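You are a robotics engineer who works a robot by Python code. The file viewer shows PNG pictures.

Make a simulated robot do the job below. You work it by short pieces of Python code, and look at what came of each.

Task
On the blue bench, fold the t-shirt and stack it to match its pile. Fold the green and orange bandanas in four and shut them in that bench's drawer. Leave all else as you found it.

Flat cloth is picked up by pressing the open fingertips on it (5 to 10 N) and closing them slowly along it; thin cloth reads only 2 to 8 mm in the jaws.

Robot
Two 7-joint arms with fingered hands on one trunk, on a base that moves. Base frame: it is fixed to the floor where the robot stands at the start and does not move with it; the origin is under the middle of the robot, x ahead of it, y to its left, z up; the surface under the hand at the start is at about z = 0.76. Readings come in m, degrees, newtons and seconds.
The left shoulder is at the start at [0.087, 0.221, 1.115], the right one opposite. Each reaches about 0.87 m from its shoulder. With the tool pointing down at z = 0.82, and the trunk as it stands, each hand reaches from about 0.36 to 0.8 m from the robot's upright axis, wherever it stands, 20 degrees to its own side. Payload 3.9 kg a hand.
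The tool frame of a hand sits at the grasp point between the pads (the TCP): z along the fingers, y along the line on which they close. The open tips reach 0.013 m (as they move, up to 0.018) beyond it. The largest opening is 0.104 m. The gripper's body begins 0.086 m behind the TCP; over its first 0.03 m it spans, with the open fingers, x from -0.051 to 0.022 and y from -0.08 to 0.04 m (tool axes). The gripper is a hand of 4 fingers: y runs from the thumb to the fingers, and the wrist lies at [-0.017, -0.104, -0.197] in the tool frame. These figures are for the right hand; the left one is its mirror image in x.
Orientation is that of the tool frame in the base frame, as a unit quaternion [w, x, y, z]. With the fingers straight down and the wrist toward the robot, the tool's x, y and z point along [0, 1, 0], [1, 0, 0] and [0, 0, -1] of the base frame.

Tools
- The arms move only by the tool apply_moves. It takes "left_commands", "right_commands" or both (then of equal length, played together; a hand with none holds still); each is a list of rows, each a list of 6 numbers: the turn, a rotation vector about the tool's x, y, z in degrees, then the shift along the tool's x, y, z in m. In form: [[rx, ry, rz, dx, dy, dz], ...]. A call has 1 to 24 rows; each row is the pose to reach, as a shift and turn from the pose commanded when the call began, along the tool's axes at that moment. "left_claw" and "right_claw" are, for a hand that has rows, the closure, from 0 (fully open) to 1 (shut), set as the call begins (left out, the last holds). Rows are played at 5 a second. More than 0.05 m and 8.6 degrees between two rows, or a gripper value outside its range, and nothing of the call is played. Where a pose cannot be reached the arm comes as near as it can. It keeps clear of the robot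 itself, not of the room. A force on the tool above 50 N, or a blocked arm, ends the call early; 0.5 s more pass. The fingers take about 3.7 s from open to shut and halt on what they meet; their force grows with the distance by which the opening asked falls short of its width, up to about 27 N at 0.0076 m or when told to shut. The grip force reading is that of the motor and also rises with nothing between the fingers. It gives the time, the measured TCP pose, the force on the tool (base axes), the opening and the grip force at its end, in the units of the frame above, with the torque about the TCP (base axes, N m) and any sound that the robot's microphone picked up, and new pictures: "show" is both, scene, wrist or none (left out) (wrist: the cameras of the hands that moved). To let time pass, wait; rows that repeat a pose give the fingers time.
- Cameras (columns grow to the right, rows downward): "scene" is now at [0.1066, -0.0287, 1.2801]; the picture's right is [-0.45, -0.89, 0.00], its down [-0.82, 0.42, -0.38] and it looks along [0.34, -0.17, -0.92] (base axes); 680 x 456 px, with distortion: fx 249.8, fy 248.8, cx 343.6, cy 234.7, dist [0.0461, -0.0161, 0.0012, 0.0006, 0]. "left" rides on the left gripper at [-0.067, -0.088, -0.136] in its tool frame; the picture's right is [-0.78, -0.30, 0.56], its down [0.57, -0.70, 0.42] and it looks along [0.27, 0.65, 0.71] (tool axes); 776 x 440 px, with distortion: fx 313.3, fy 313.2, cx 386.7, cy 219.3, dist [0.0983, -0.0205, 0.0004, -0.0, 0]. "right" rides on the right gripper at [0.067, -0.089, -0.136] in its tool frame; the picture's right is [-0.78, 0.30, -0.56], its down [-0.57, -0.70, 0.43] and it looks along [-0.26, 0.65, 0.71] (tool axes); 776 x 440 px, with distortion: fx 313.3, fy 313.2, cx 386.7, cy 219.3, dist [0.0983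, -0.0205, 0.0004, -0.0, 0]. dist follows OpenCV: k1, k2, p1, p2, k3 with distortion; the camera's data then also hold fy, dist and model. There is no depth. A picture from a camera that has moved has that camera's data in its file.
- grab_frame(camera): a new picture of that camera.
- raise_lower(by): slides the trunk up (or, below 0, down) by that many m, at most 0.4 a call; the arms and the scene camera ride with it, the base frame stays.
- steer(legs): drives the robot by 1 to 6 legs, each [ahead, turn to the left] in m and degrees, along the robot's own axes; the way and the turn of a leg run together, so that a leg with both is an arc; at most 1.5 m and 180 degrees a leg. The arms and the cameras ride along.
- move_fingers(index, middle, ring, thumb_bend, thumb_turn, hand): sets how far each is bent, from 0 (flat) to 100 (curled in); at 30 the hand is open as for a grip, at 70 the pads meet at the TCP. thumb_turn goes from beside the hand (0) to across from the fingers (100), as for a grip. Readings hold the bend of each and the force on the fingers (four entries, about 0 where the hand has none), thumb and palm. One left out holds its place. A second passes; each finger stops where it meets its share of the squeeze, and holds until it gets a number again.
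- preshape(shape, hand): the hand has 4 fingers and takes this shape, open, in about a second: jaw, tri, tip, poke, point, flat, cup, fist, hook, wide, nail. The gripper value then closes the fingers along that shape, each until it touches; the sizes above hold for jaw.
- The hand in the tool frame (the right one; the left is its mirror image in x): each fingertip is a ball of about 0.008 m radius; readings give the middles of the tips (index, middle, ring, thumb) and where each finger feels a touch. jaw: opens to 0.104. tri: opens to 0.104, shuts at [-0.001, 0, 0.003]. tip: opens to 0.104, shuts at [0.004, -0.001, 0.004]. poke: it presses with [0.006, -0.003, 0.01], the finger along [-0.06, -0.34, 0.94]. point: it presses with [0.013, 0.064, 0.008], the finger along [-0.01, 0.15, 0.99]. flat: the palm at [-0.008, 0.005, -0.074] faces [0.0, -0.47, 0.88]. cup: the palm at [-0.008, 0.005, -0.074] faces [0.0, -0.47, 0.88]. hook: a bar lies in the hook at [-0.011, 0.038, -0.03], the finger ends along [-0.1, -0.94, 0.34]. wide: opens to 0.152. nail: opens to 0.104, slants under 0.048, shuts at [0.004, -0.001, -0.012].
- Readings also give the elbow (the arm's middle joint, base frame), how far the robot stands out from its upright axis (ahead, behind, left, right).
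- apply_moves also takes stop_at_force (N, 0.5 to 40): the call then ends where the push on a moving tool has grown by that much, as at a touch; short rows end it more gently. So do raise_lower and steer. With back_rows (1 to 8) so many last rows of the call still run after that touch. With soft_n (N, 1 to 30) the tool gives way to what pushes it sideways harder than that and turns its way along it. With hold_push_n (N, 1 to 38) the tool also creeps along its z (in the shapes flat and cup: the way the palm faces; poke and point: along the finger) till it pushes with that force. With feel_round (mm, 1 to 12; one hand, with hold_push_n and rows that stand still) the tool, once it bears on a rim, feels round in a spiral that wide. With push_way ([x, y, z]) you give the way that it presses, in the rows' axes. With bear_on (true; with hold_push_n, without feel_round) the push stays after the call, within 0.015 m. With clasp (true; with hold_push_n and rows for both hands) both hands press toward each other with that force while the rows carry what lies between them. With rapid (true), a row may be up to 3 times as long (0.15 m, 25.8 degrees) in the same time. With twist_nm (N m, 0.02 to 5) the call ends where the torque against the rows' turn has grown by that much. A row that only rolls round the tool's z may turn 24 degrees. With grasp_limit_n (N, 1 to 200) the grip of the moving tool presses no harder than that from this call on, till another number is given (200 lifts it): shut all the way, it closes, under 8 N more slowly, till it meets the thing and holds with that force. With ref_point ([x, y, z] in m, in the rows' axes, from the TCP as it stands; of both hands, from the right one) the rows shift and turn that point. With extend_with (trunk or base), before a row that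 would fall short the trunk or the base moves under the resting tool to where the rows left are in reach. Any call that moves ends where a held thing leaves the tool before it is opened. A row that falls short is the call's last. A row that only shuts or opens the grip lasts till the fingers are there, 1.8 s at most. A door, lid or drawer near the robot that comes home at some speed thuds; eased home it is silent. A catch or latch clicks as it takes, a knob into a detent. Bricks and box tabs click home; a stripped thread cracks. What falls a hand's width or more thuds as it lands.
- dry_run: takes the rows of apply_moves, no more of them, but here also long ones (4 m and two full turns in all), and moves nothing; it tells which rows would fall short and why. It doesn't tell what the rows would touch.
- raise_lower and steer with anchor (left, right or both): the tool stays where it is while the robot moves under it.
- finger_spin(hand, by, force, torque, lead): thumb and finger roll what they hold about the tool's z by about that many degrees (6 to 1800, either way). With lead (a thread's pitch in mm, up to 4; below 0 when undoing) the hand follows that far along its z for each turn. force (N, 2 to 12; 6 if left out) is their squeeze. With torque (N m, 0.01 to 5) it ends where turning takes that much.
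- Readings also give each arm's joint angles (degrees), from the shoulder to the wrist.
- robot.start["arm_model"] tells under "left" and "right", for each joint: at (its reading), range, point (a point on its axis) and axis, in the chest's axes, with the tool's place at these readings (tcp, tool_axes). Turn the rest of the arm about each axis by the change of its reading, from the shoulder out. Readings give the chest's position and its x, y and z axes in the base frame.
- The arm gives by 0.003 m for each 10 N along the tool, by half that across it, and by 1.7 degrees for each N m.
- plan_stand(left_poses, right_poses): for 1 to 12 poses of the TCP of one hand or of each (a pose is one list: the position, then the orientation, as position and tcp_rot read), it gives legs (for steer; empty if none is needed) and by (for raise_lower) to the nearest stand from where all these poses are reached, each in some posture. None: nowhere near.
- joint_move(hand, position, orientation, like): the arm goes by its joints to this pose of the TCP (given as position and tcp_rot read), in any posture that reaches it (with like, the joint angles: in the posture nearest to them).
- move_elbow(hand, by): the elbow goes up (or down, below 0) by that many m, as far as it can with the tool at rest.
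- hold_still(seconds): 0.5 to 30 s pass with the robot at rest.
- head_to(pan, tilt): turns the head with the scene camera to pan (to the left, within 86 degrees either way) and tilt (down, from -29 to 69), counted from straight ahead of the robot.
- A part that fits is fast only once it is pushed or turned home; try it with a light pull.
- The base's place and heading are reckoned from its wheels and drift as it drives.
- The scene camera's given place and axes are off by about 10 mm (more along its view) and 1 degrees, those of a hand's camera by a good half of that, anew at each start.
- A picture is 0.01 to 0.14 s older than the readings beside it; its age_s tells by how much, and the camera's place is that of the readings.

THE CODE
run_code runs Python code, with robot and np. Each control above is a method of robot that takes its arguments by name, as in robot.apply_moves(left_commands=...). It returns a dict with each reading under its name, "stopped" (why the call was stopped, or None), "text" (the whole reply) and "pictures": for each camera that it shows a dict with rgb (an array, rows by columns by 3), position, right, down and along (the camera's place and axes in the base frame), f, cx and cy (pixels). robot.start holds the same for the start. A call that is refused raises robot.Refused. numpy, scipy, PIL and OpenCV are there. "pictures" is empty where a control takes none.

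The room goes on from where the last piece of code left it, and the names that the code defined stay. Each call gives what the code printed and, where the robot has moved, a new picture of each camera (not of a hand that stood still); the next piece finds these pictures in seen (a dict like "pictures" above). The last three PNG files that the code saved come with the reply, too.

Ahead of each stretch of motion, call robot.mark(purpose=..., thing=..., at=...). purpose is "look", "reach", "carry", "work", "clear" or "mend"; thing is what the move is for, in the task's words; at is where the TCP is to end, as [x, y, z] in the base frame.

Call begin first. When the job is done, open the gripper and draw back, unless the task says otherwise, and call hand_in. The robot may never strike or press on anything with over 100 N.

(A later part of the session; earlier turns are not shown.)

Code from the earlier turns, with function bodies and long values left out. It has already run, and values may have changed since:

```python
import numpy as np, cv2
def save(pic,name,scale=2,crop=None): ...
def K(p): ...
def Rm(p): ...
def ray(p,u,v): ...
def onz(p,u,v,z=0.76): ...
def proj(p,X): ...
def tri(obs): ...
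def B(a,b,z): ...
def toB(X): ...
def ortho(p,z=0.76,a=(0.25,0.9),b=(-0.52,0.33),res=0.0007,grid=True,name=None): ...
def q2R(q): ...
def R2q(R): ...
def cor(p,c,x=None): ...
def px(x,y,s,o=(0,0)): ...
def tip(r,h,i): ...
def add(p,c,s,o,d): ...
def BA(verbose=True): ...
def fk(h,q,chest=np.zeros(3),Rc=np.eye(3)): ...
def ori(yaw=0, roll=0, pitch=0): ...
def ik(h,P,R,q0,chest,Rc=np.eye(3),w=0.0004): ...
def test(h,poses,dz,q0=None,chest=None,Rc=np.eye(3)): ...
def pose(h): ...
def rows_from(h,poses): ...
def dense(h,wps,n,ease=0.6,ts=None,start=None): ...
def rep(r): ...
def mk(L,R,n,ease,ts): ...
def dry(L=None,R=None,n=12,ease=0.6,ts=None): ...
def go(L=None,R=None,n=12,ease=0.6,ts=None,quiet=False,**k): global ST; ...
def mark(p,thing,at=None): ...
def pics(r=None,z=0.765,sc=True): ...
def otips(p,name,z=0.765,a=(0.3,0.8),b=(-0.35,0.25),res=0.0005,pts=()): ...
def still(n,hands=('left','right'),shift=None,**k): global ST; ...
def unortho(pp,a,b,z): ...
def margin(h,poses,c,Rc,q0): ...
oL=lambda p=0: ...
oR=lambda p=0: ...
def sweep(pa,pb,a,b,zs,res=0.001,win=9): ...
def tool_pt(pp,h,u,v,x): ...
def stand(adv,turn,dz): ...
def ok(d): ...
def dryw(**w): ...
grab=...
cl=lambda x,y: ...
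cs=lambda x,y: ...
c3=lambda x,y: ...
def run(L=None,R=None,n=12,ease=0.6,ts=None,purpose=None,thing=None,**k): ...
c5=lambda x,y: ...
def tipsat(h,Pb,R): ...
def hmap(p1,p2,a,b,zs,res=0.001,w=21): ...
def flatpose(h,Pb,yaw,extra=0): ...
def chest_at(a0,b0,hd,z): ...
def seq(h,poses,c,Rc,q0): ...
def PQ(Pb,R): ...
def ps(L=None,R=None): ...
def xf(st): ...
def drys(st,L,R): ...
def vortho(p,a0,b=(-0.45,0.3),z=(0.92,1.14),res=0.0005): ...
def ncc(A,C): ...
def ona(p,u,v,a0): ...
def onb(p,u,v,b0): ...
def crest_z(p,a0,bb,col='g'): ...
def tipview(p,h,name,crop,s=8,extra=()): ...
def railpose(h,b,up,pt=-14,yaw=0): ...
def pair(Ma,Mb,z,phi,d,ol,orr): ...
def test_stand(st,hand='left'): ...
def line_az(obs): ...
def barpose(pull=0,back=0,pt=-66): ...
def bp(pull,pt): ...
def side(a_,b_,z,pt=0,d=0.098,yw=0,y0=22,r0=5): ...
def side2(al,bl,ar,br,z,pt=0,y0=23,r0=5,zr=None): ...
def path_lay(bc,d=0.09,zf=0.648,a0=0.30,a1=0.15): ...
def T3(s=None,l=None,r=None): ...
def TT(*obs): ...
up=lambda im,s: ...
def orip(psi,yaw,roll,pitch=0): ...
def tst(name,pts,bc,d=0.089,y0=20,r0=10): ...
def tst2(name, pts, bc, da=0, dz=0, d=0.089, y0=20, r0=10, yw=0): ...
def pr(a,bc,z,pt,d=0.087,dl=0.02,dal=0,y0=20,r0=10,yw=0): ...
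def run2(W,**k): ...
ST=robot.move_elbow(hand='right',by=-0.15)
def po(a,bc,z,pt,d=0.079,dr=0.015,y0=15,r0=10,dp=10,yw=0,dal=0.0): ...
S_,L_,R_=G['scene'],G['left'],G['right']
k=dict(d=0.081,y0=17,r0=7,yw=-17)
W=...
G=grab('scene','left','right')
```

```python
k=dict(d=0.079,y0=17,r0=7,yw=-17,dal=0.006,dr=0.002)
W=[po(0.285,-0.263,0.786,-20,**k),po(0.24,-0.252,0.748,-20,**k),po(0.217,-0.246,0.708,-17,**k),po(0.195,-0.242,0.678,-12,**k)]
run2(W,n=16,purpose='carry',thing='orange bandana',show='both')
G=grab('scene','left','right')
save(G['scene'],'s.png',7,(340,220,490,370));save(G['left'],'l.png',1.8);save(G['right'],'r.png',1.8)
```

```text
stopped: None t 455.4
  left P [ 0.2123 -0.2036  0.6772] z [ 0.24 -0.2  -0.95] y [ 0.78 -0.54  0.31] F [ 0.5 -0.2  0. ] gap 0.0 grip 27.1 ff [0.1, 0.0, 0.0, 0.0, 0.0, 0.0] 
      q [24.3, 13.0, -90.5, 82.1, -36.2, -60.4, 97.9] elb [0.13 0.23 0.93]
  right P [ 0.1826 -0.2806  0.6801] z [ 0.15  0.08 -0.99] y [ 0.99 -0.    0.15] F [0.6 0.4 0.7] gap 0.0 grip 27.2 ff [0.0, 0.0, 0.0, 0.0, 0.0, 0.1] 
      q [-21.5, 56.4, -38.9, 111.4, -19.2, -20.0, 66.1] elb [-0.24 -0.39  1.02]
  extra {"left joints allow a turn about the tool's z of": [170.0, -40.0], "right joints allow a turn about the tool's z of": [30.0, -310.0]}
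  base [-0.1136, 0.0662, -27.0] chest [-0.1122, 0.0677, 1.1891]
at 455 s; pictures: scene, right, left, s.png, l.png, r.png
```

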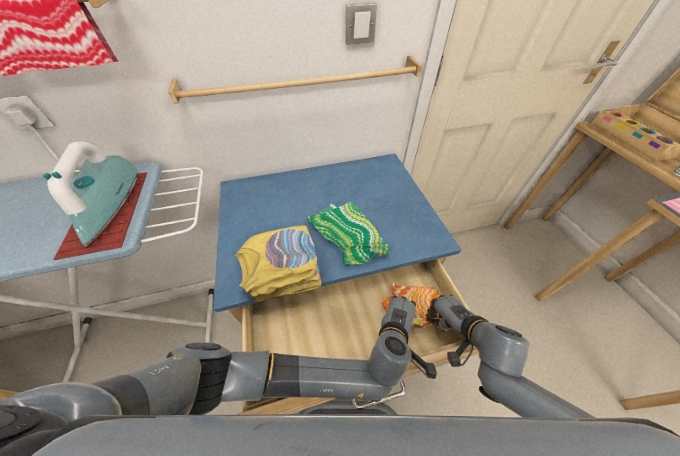

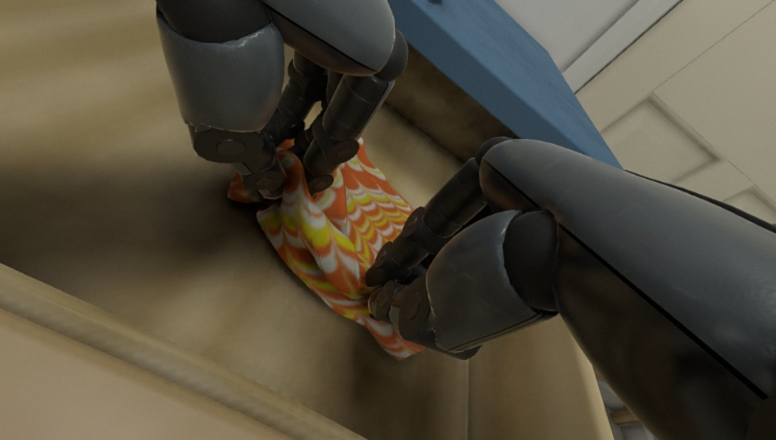

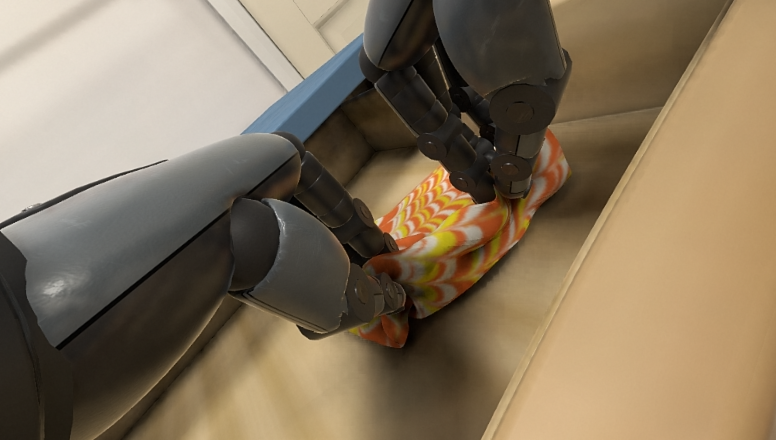

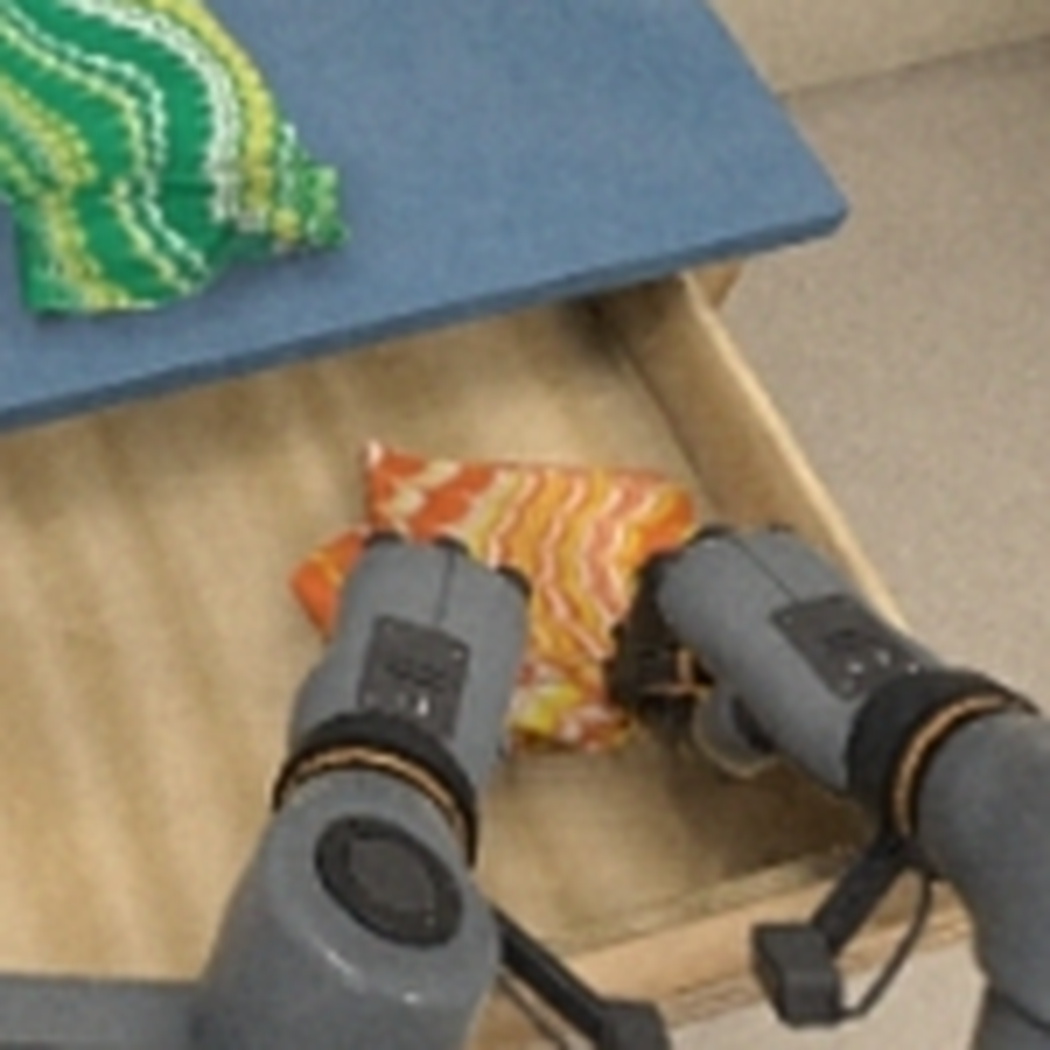

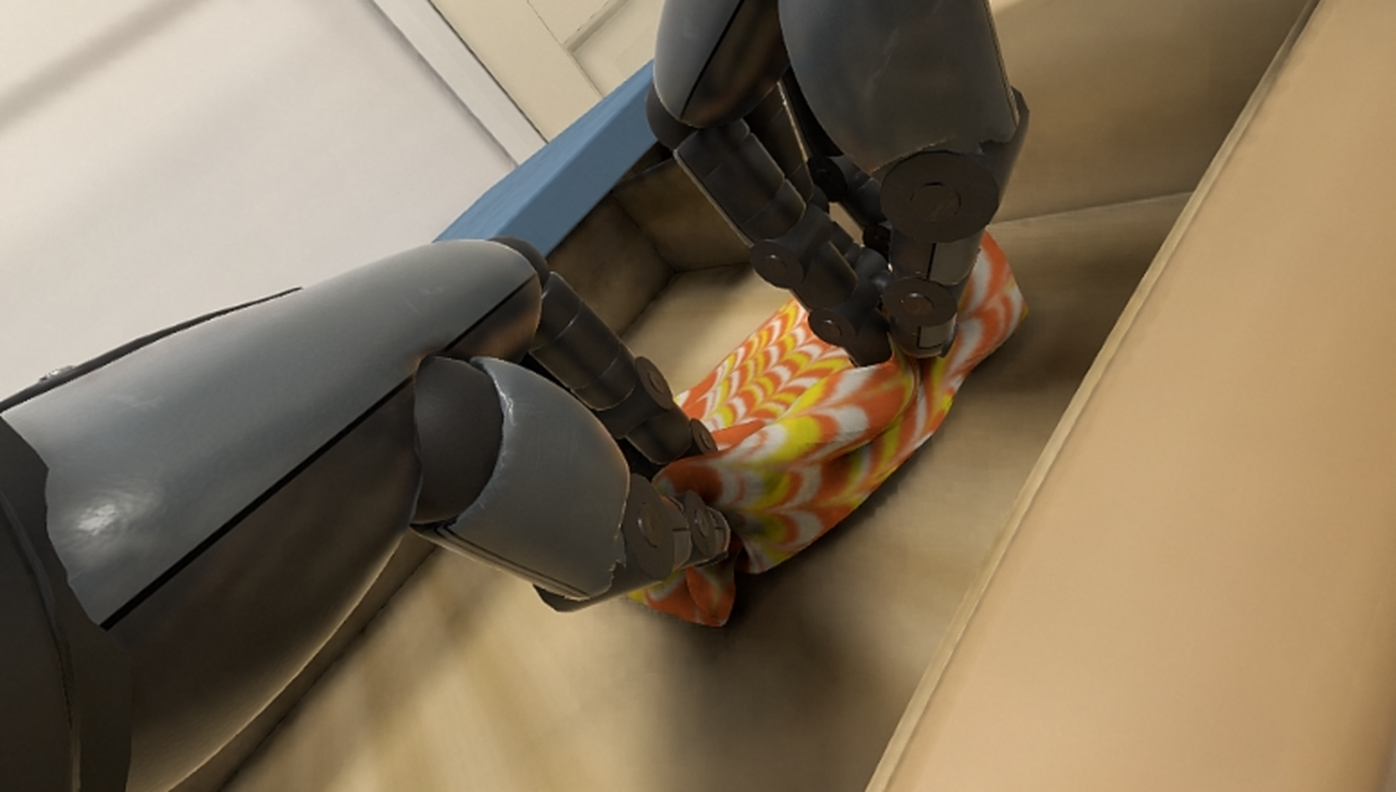

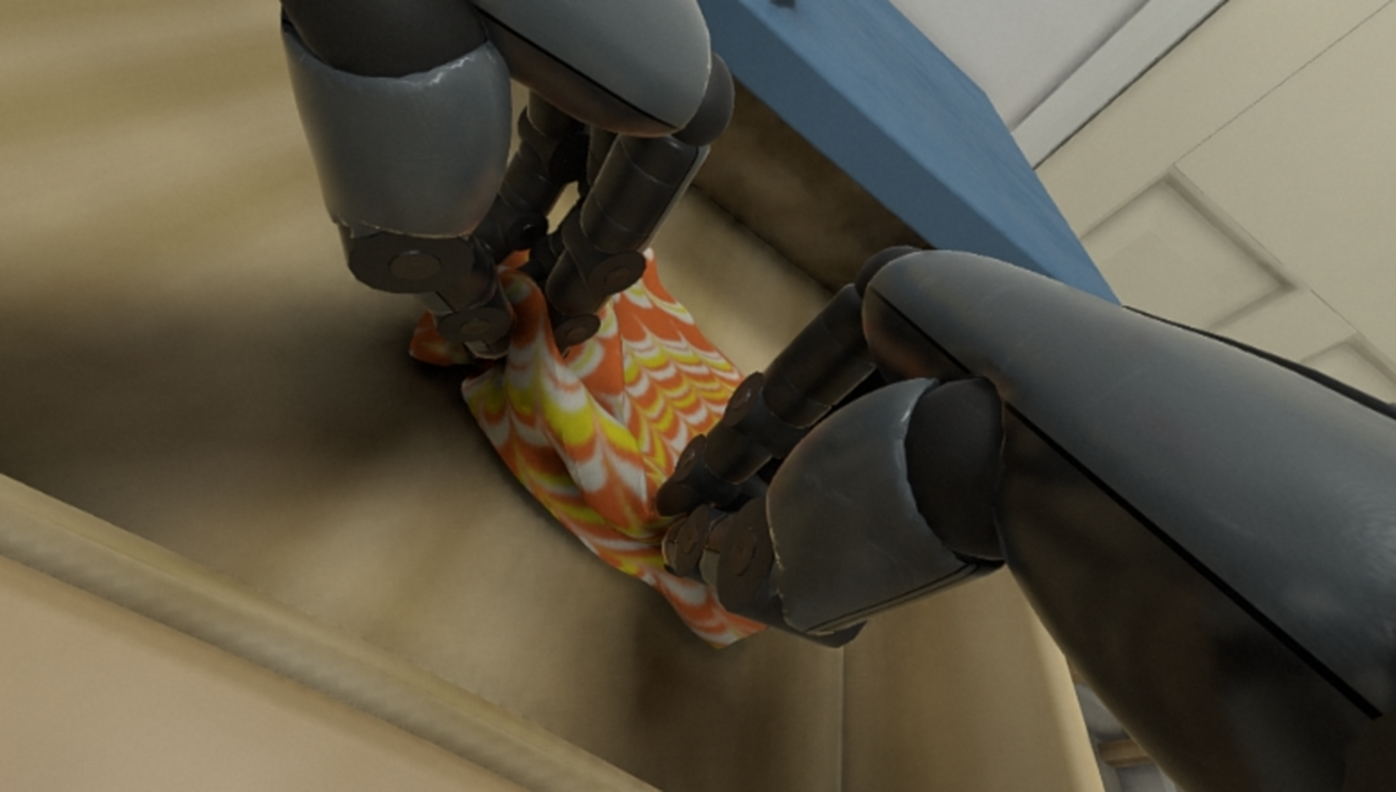

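```python
import inspect
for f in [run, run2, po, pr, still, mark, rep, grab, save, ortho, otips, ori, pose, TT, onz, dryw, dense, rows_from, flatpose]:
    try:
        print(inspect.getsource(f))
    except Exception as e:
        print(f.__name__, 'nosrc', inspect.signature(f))
P=grab('scene','left','right')
print(type(P))
```

```text
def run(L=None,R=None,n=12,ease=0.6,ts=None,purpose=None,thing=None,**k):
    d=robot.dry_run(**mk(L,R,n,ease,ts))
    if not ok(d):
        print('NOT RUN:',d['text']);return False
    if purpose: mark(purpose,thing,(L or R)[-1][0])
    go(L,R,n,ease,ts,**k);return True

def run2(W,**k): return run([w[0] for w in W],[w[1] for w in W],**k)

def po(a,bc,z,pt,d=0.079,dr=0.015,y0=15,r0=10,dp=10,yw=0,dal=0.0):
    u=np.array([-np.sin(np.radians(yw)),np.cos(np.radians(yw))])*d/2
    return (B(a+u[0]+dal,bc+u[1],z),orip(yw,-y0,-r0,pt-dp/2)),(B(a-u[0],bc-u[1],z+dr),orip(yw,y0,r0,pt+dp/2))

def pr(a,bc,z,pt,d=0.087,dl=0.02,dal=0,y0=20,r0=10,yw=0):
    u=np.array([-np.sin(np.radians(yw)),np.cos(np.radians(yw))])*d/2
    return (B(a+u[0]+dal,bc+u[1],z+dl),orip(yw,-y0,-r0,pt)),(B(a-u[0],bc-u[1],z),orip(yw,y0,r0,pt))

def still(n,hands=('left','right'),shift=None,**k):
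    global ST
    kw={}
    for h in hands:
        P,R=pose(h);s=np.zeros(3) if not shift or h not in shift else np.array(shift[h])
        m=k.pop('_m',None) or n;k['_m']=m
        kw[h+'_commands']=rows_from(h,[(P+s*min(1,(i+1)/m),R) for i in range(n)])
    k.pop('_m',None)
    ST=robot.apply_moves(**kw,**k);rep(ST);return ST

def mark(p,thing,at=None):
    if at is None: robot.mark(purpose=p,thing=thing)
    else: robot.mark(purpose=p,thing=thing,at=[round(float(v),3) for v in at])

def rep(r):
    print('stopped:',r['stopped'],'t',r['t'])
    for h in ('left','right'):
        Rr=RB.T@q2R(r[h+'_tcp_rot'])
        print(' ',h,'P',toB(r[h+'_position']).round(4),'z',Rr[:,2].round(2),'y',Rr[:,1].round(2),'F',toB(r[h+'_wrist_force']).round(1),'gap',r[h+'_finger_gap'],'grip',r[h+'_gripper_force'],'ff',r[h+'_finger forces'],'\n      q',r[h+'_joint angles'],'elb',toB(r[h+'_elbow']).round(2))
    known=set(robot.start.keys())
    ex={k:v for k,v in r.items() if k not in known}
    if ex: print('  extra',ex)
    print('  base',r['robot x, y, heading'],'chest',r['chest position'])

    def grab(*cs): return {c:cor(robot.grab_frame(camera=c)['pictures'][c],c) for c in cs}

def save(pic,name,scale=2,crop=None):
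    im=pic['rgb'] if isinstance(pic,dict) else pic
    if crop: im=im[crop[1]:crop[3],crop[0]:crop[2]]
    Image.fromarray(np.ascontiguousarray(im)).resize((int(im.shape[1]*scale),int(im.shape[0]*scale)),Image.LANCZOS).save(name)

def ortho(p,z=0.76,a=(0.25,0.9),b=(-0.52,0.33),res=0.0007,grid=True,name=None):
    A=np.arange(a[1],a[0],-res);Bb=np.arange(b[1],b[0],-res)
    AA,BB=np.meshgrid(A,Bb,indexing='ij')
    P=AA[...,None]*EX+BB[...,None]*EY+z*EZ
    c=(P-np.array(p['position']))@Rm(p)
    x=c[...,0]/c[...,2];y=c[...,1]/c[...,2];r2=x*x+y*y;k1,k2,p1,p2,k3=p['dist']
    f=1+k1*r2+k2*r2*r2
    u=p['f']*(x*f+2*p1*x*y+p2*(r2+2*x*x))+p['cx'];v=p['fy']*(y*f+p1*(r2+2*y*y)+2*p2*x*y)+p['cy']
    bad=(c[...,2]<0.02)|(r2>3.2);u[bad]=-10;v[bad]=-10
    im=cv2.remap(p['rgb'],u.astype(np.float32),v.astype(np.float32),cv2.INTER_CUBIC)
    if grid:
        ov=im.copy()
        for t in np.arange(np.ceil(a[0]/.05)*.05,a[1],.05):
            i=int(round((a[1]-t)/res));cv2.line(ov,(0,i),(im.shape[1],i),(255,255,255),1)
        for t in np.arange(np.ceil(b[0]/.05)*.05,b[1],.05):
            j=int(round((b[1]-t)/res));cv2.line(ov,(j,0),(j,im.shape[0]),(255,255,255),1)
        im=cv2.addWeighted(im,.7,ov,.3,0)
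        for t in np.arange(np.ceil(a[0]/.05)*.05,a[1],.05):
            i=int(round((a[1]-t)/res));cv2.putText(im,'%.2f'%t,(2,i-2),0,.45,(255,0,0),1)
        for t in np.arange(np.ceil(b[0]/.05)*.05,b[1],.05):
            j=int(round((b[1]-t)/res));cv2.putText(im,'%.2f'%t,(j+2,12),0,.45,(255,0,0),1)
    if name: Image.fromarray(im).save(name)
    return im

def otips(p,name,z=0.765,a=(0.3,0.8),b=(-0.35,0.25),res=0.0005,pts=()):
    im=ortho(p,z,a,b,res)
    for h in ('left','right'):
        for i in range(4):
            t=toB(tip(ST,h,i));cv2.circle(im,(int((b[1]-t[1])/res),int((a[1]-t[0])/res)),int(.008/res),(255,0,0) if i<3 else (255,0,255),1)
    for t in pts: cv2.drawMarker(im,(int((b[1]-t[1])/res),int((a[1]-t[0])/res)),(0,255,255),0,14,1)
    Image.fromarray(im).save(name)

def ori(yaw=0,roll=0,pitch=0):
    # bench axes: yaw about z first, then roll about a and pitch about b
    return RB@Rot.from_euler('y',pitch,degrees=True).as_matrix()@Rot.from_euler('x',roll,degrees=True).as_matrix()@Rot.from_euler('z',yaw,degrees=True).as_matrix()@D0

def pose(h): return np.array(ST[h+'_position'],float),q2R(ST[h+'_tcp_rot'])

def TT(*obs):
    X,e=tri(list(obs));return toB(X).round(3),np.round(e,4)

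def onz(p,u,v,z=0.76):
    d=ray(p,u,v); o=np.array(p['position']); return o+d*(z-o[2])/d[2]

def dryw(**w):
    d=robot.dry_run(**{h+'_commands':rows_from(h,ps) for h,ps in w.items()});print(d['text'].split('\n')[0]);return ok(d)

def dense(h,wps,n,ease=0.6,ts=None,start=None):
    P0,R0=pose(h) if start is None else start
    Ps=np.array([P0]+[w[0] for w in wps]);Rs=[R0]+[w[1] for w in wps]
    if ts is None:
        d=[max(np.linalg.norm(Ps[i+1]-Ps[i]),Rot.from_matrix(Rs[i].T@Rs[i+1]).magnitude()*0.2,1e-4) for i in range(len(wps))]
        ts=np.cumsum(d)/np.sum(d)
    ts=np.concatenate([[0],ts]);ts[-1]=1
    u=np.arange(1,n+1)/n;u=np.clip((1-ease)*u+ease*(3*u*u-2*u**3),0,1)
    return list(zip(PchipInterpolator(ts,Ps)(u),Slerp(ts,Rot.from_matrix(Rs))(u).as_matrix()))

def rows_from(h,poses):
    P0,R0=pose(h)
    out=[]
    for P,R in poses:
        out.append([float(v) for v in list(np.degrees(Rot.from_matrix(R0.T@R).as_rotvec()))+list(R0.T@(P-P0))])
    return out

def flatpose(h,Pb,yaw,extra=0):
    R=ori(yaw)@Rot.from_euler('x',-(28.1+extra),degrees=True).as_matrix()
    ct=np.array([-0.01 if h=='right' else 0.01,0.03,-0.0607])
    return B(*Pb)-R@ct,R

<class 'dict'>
at 455 s; pictures: none, as the robot has not moved
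```

```python
save(P['scene'],'s.png',2);save(P['left'],'l.png',1.5);save(P['right'],'r.png',1.5)
rep(ST)
```

```text
stopped: None t 455.4
  left P [ 0.2123 -0.2036  0.6772] z [ 0.24 -0.2  -0.95] y [ 0.78 -0.54  0.31] F [ 0.5 -0.2  0. ] gap 0.0 grip 27.1 ff [0.1, 0.0, 0.0, 0.0, 0.0, 0.0] 
      q [24.3, 13.0, -90.5, 82.1, -36.2, -60.4, 97.9] elb [0.13 0.23 0.93]
  right P [ 0.1826 -0.2806  0.6801] z [ 0.15  0.08 -0.99] y [ 0.99 -0.    0.15] F [0.6 0.4 0.7] gap 0.0 grip 27.2 ff [0.0, 0.0, 0.0, 0.0, 0.0, 0.1] 
      q [-21.5, 56.4, -38.9, 111.4, -19.2, -20.0, 66.1] elb [-0.24 -0.39  1.02]
  extra {"left joints allow a turn about the tool's z of": [170.0, -40.0], "right joints allow a turn about the tool's z of": [30.0, -310.0]}
  base [-0.1136, 0.0662, -27.0] chest [-0.1122, 0.0677, 1.1891]
at 455 s; pictures: s.png, l.png, r.png
```

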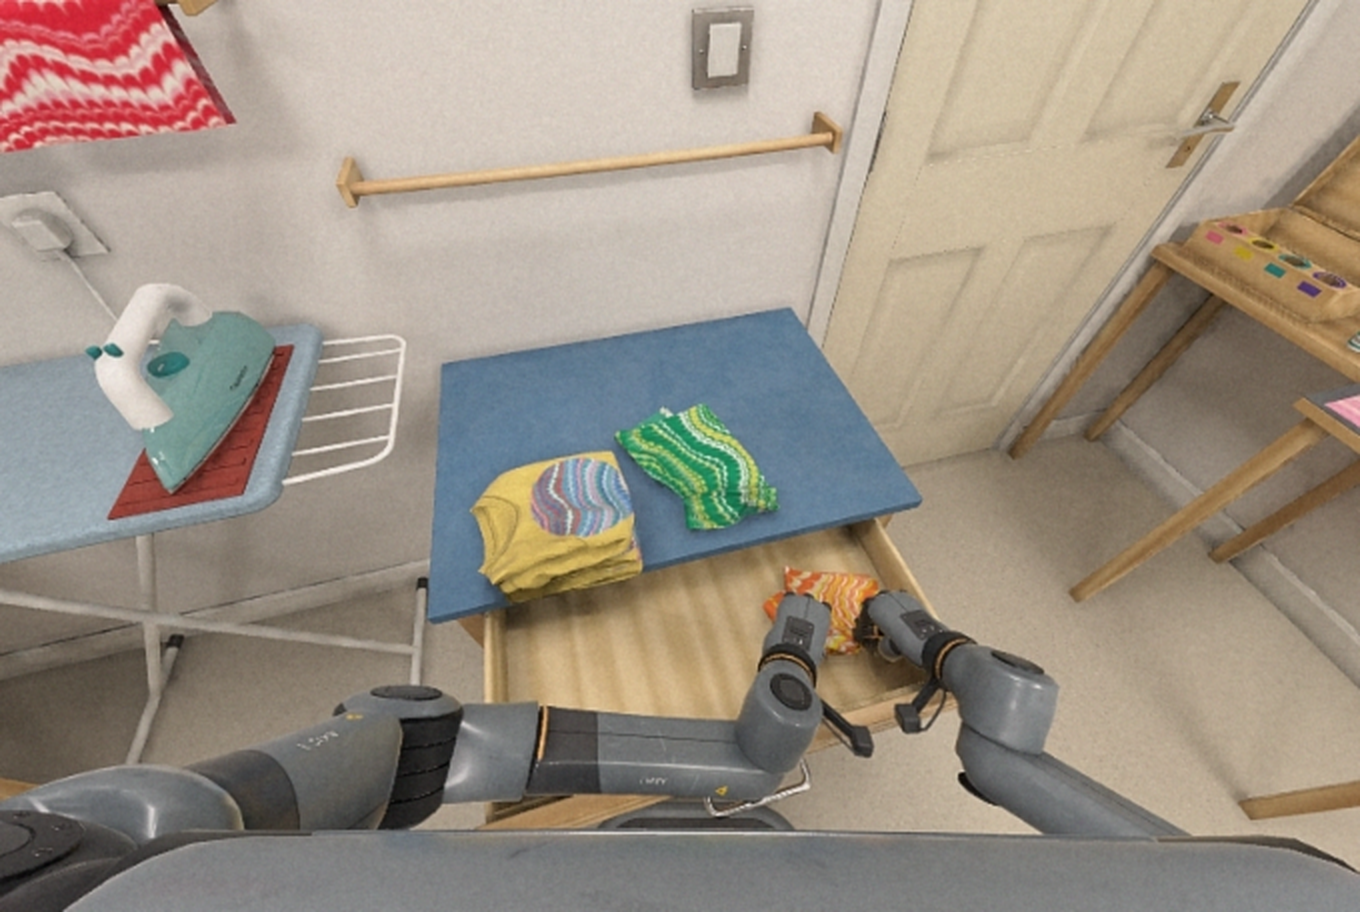

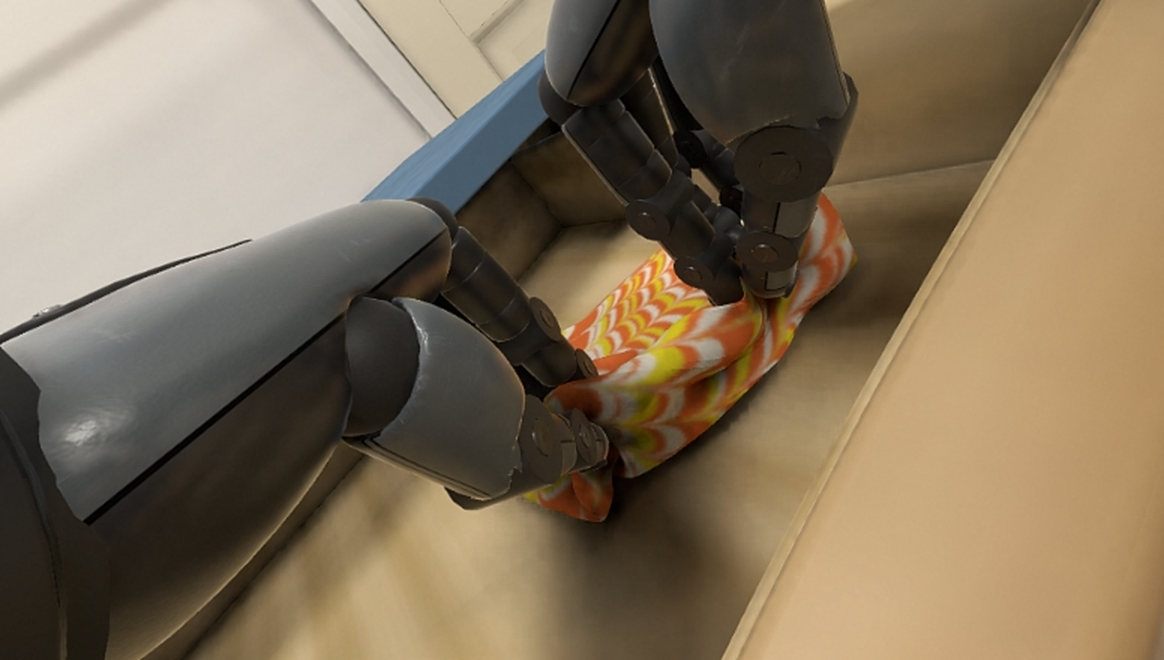

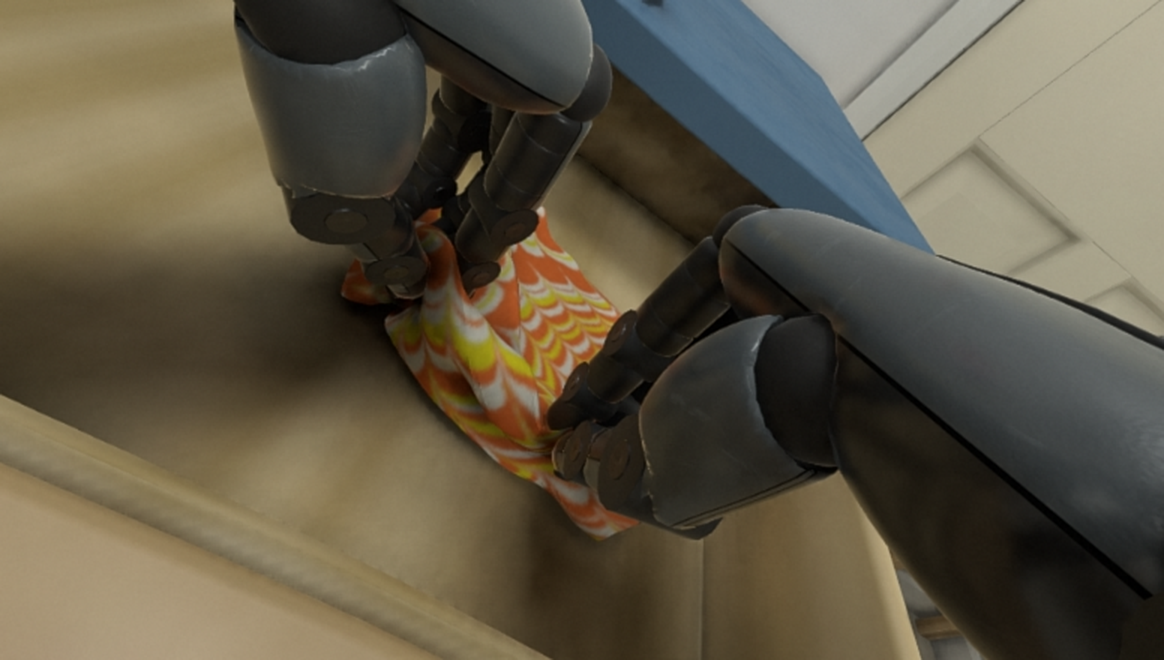

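```python
ortho(P['scene'],0.65,(0.05,0.4),(-0.42,-0.05),0.0004,name='o.png')
for args in [dict(a=0.18,z=0.666,pt=-8,yw=-10),dict(a=0.178,z=0.666,pt=-6,yw=-8),dict(a=0.183,z=0.666,pt=-10,yw=-12)]:
    W=po(args['a'],-0.242,args['z'],args['pt'],d=0.079,y0=17,r0=7,yw=args['yw'],dal=0.004,dr=0.0)
    print(args,toB(W[0][0]).round(3),toB(W[1][0]).round(3))
    dryw(left=dense('left',[W[0]],4),right=dense('right',[W[1]],4))
    for h,w in zip(('left','right'),W):
        sx=1 if h=='right' else -1
        for p in ([0,-0.052,-0.06],[0,-0.045,-0.04],[0,-0.06,-0.09]):
            print('   ',h,toB(w[0]+w[1]@np.array(p)).round(3),end='')
        print()
```

```text
{'a': 0.18, 'z': 0.666, 'pt': -8, 'yw': -10} [ 0.191 -0.203  0.666] [ 0.173 -0.281  0.666]
every row is in reach
    left [ 0.134 -0.17   0.711]    left [ 0.144 -0.177  0.693]    left [ 0.121 -0.162  0.738]
    right [ 0.117 -0.294  0.721]    right [ 0.126 -0.291  0.702]    right [ 0.107 -0.298  0.75 ]
{'a': 0.178, 'z': 0.666, 'pt': -6, 'yw': -8} [ 0.187 -0.203  0.666] [ 0.173 -0.281  0.666]
every row is in reach
    left [ 0.131 -0.172  0.713]    left [ 0.141 -0.178  0.695]    left [ 0.119 -0.165  0.741]
    right [ 0.119 -0.296  0.723]    right [ 0.127 -0.293  0.703]    right [ 0.11  -0.301  0.752]
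{'a': 0.183, 'z': 0.666, 'pt': -10, 'yw': -12} [ 0.195 -0.203  0.666] [ 0.175 -0.281  0.666]
every row is in reach
    left [ 0.138 -0.168  0.709]    left [ 0.149 -0.175  0.692]    left [ 0.125 -0.159  0.735]
    right [ 0.117 -0.291  0.719]    right [ 0.126 -0.289  0.7  ]    right [ 0.106 -0.295  0.748]
at 455 s; pictures: scene, o.png
```

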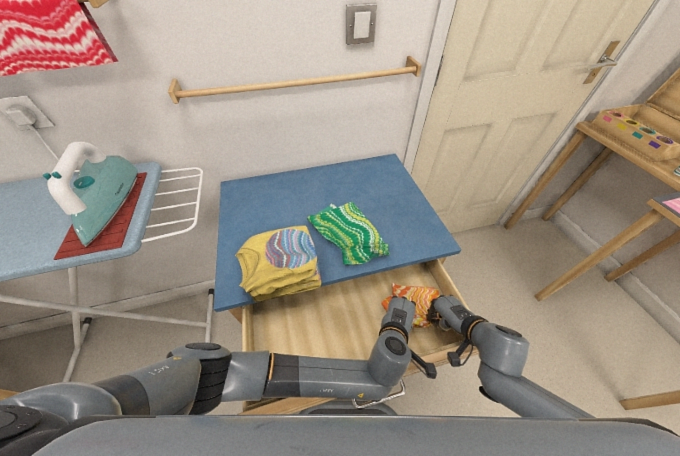

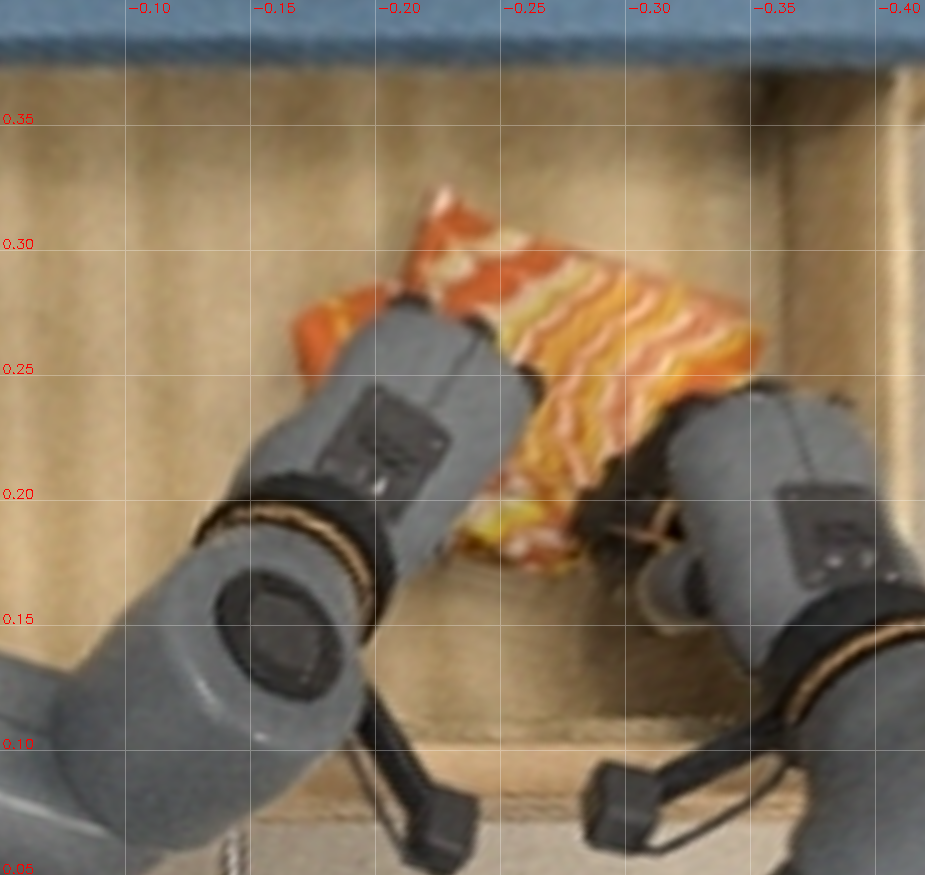

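```python
W=po(0.18,-0.242,0.667,-8,d=0.079,y0=17,r0=7,yw=-10,dal=0.004,dr=0.0)
run2([W],n=5,purpose='carry',thing='orange bandana',stop_at_force=6)
P=grab('scene','left','right')
ortho(P['scene'],0.65,(0.05,0.4),(-0.42,-0.05),0.0004,name='o.png');save(P['left'],'l.png',1.5);save(P['right'],'r.png',1.5)
```

```text
stopped: None t 456.8
  left P [ 0.191  -0.2036  0.6693] z [ 0.2  -0.16 -0.97] y [ 0.86 -0.45  0.25] F [1.3 0.1 3.2] gap 0.0 grip 27.4 ff [0.1, 0.1, 0.0, 0.0, 0.0, 0.0] 
      q [20.5, 8.6, -89.5, 80.2, -34.4, -66.3, 98.1] elb [0.11 0.22 0.92]
  right P [ 0.1733 -0.2812  0.6675] z [ 0.07  0.11 -0.99] y [0.99 0.12 0.08] F [0.4 0.9 1.2] gap 0.0 grip 26.8 ff [0.0, 0.0, 0.0, 0.0, 0.1, 0.0] 
      q [-14.1, 64.1, -46.9, 110.2, -11.0, -16.2, 63.5] elb [-0.22 -0.42  1.04]
  extra {"left joints allow a turn about the tool's z of": [160.0, -30.0], "right joints allow a turn about the tool's z of": [30.0, -310.0]}
  base [-0.1136, 0.0662, -27.0] chest [-0.1124, 0.0678, 1.1891]
at 457 s; pictures: scene, right, left, o.png, l.png, r.png
```

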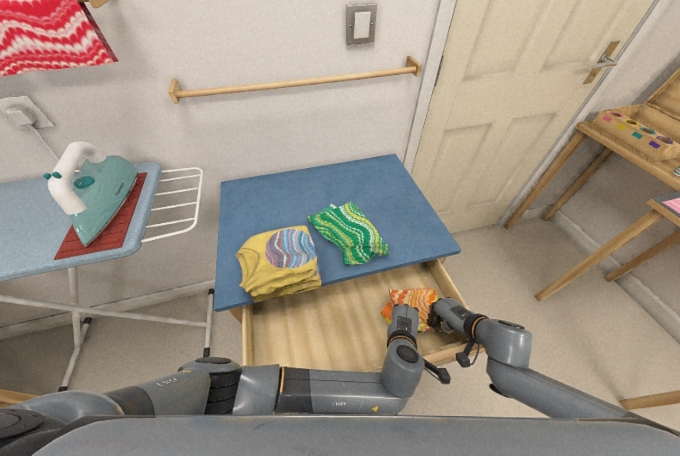

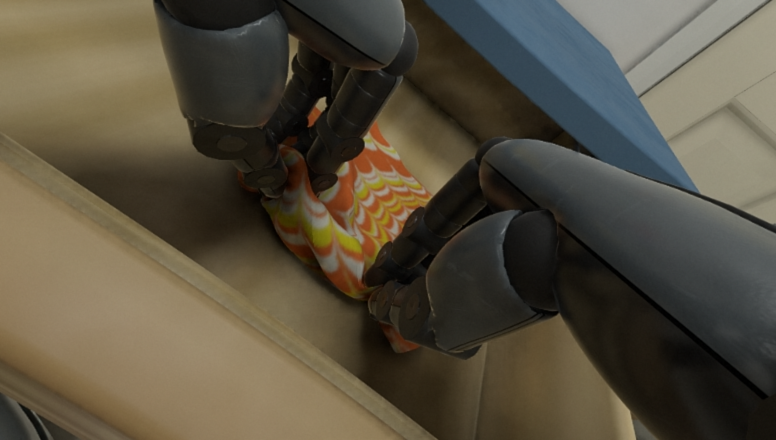

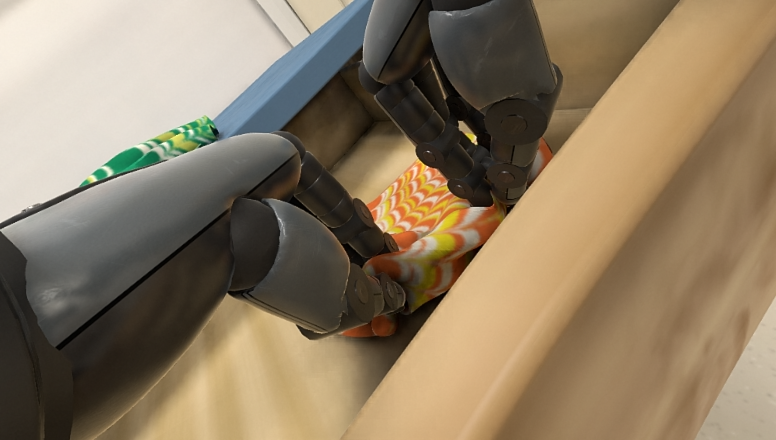

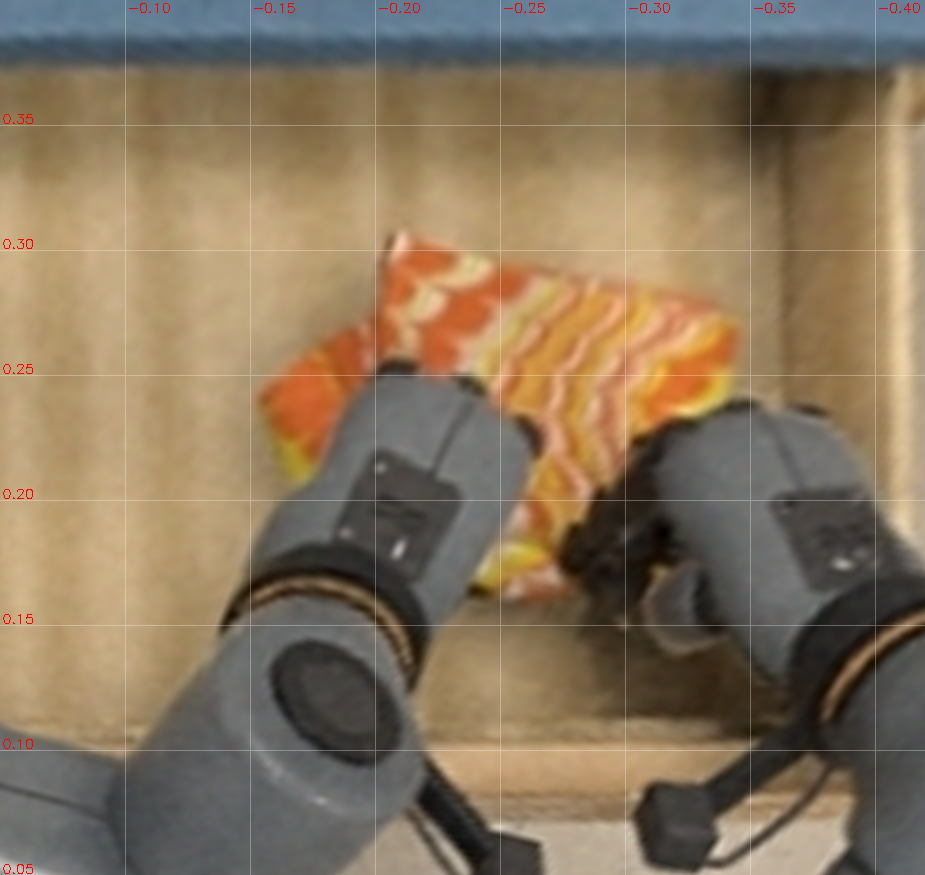

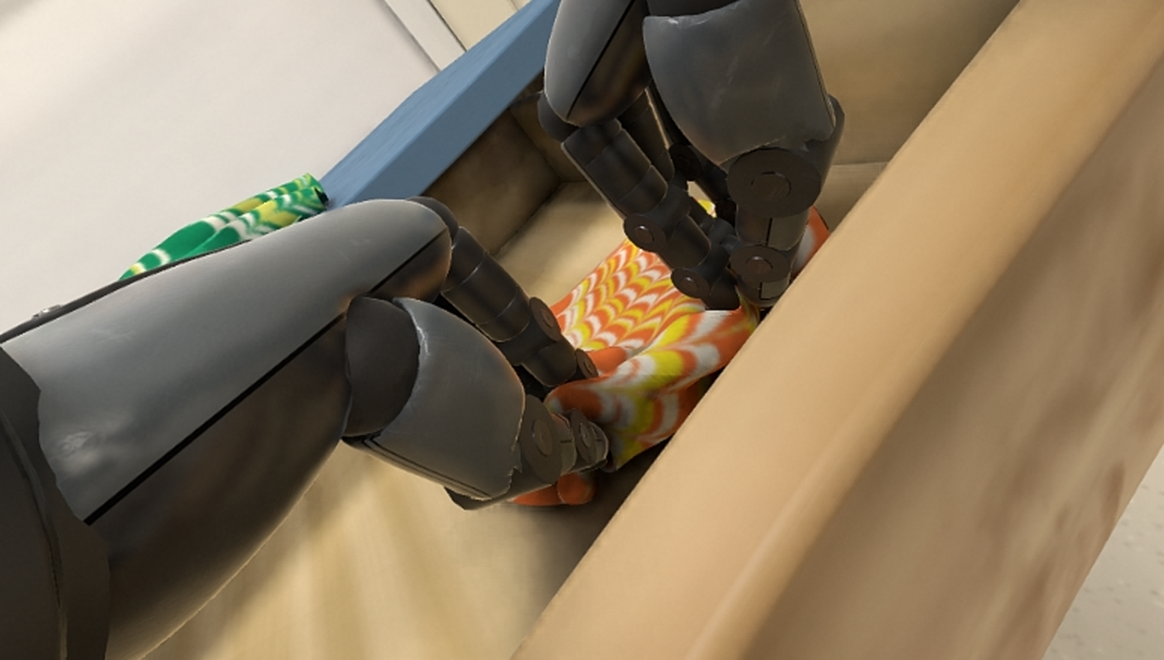

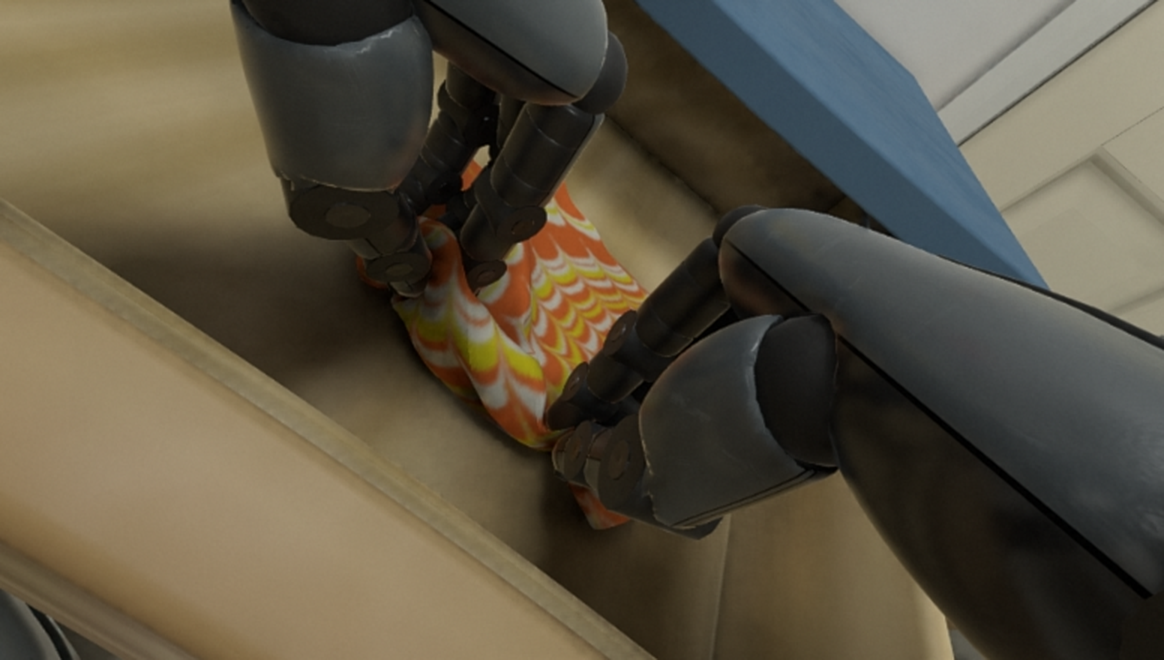

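```python
mark('clear','orange bandana',B(0.25,-0.08,0.82))
L=[(B(0.20,-0.198,0.715),ori(-26,-8,-10)),(B(0.225,-0.15,0.785),ori(-22,-6,-6)),(B(0.27,-0.06,0.835),ori(-15,0,0))]
R=[(B(0.183,-0.284,0.715),ori(6,6,-4)),(B(0.21,-0.31,0.785),ori(4,6,-2)),(B(0.27,-0.37,0.835),ori(0,5,0))]
print(dryw(left=dense('left',L,12),right=dense('right',R,12)))
still(5,shift={'left':B(0.002,0,0.004),'right':B(0.003,0,0.004)},left_claw=0.74,right_claw=0.74)
P=grab('left','right');save(P['left'],'l.png',1.3);save(P['right'],'r.png',1.3)
```

```text
every row is in reach
True
stopped: None t 458.1
  left P [ 0.1925 -0.2032  0.6719] z [ 0.2  -0.16 -0.97] y [ 0.86 -0.45  0.25] F [ 0.5  0.6 -0.1] gap 0.026 grip 0.0 ff [0.0, 0.0, 0.0, 0.1, 0.0, 0.1] 
      q [20.6, 8.9, -89.2, 80.9, -34.1, -66.4, 97.6] elb [0.11 0.22 0.92]
  right P [ 0.176  -0.2816  0.6712] z [ 0.07  0.11 -0.99] y [0.99 0.12 0.08] F [ 0.3 -0.1  0. ] gap 0.0258 grip 0.1 ff [0.1, 0.0, 0.0, 0.0, 0.0, 0.0] 
      q [-13.4, 64.8, -47.3, 110.9, -10.3, -16.8, 63.6] elb [-0.21 -0.42  1.05]
  extra {"left joints allow a turn about the tool's z of": [160.0, -30.0], "right joints allow a turn about the tool's z of": [30.0, -310.0]}
  base [-0.1136, 0.0662, -27.0] chest [-0.1123, 0.0677, 1.1891]
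at 458 s; pictures: scene, right, left, l.png, r.png
```

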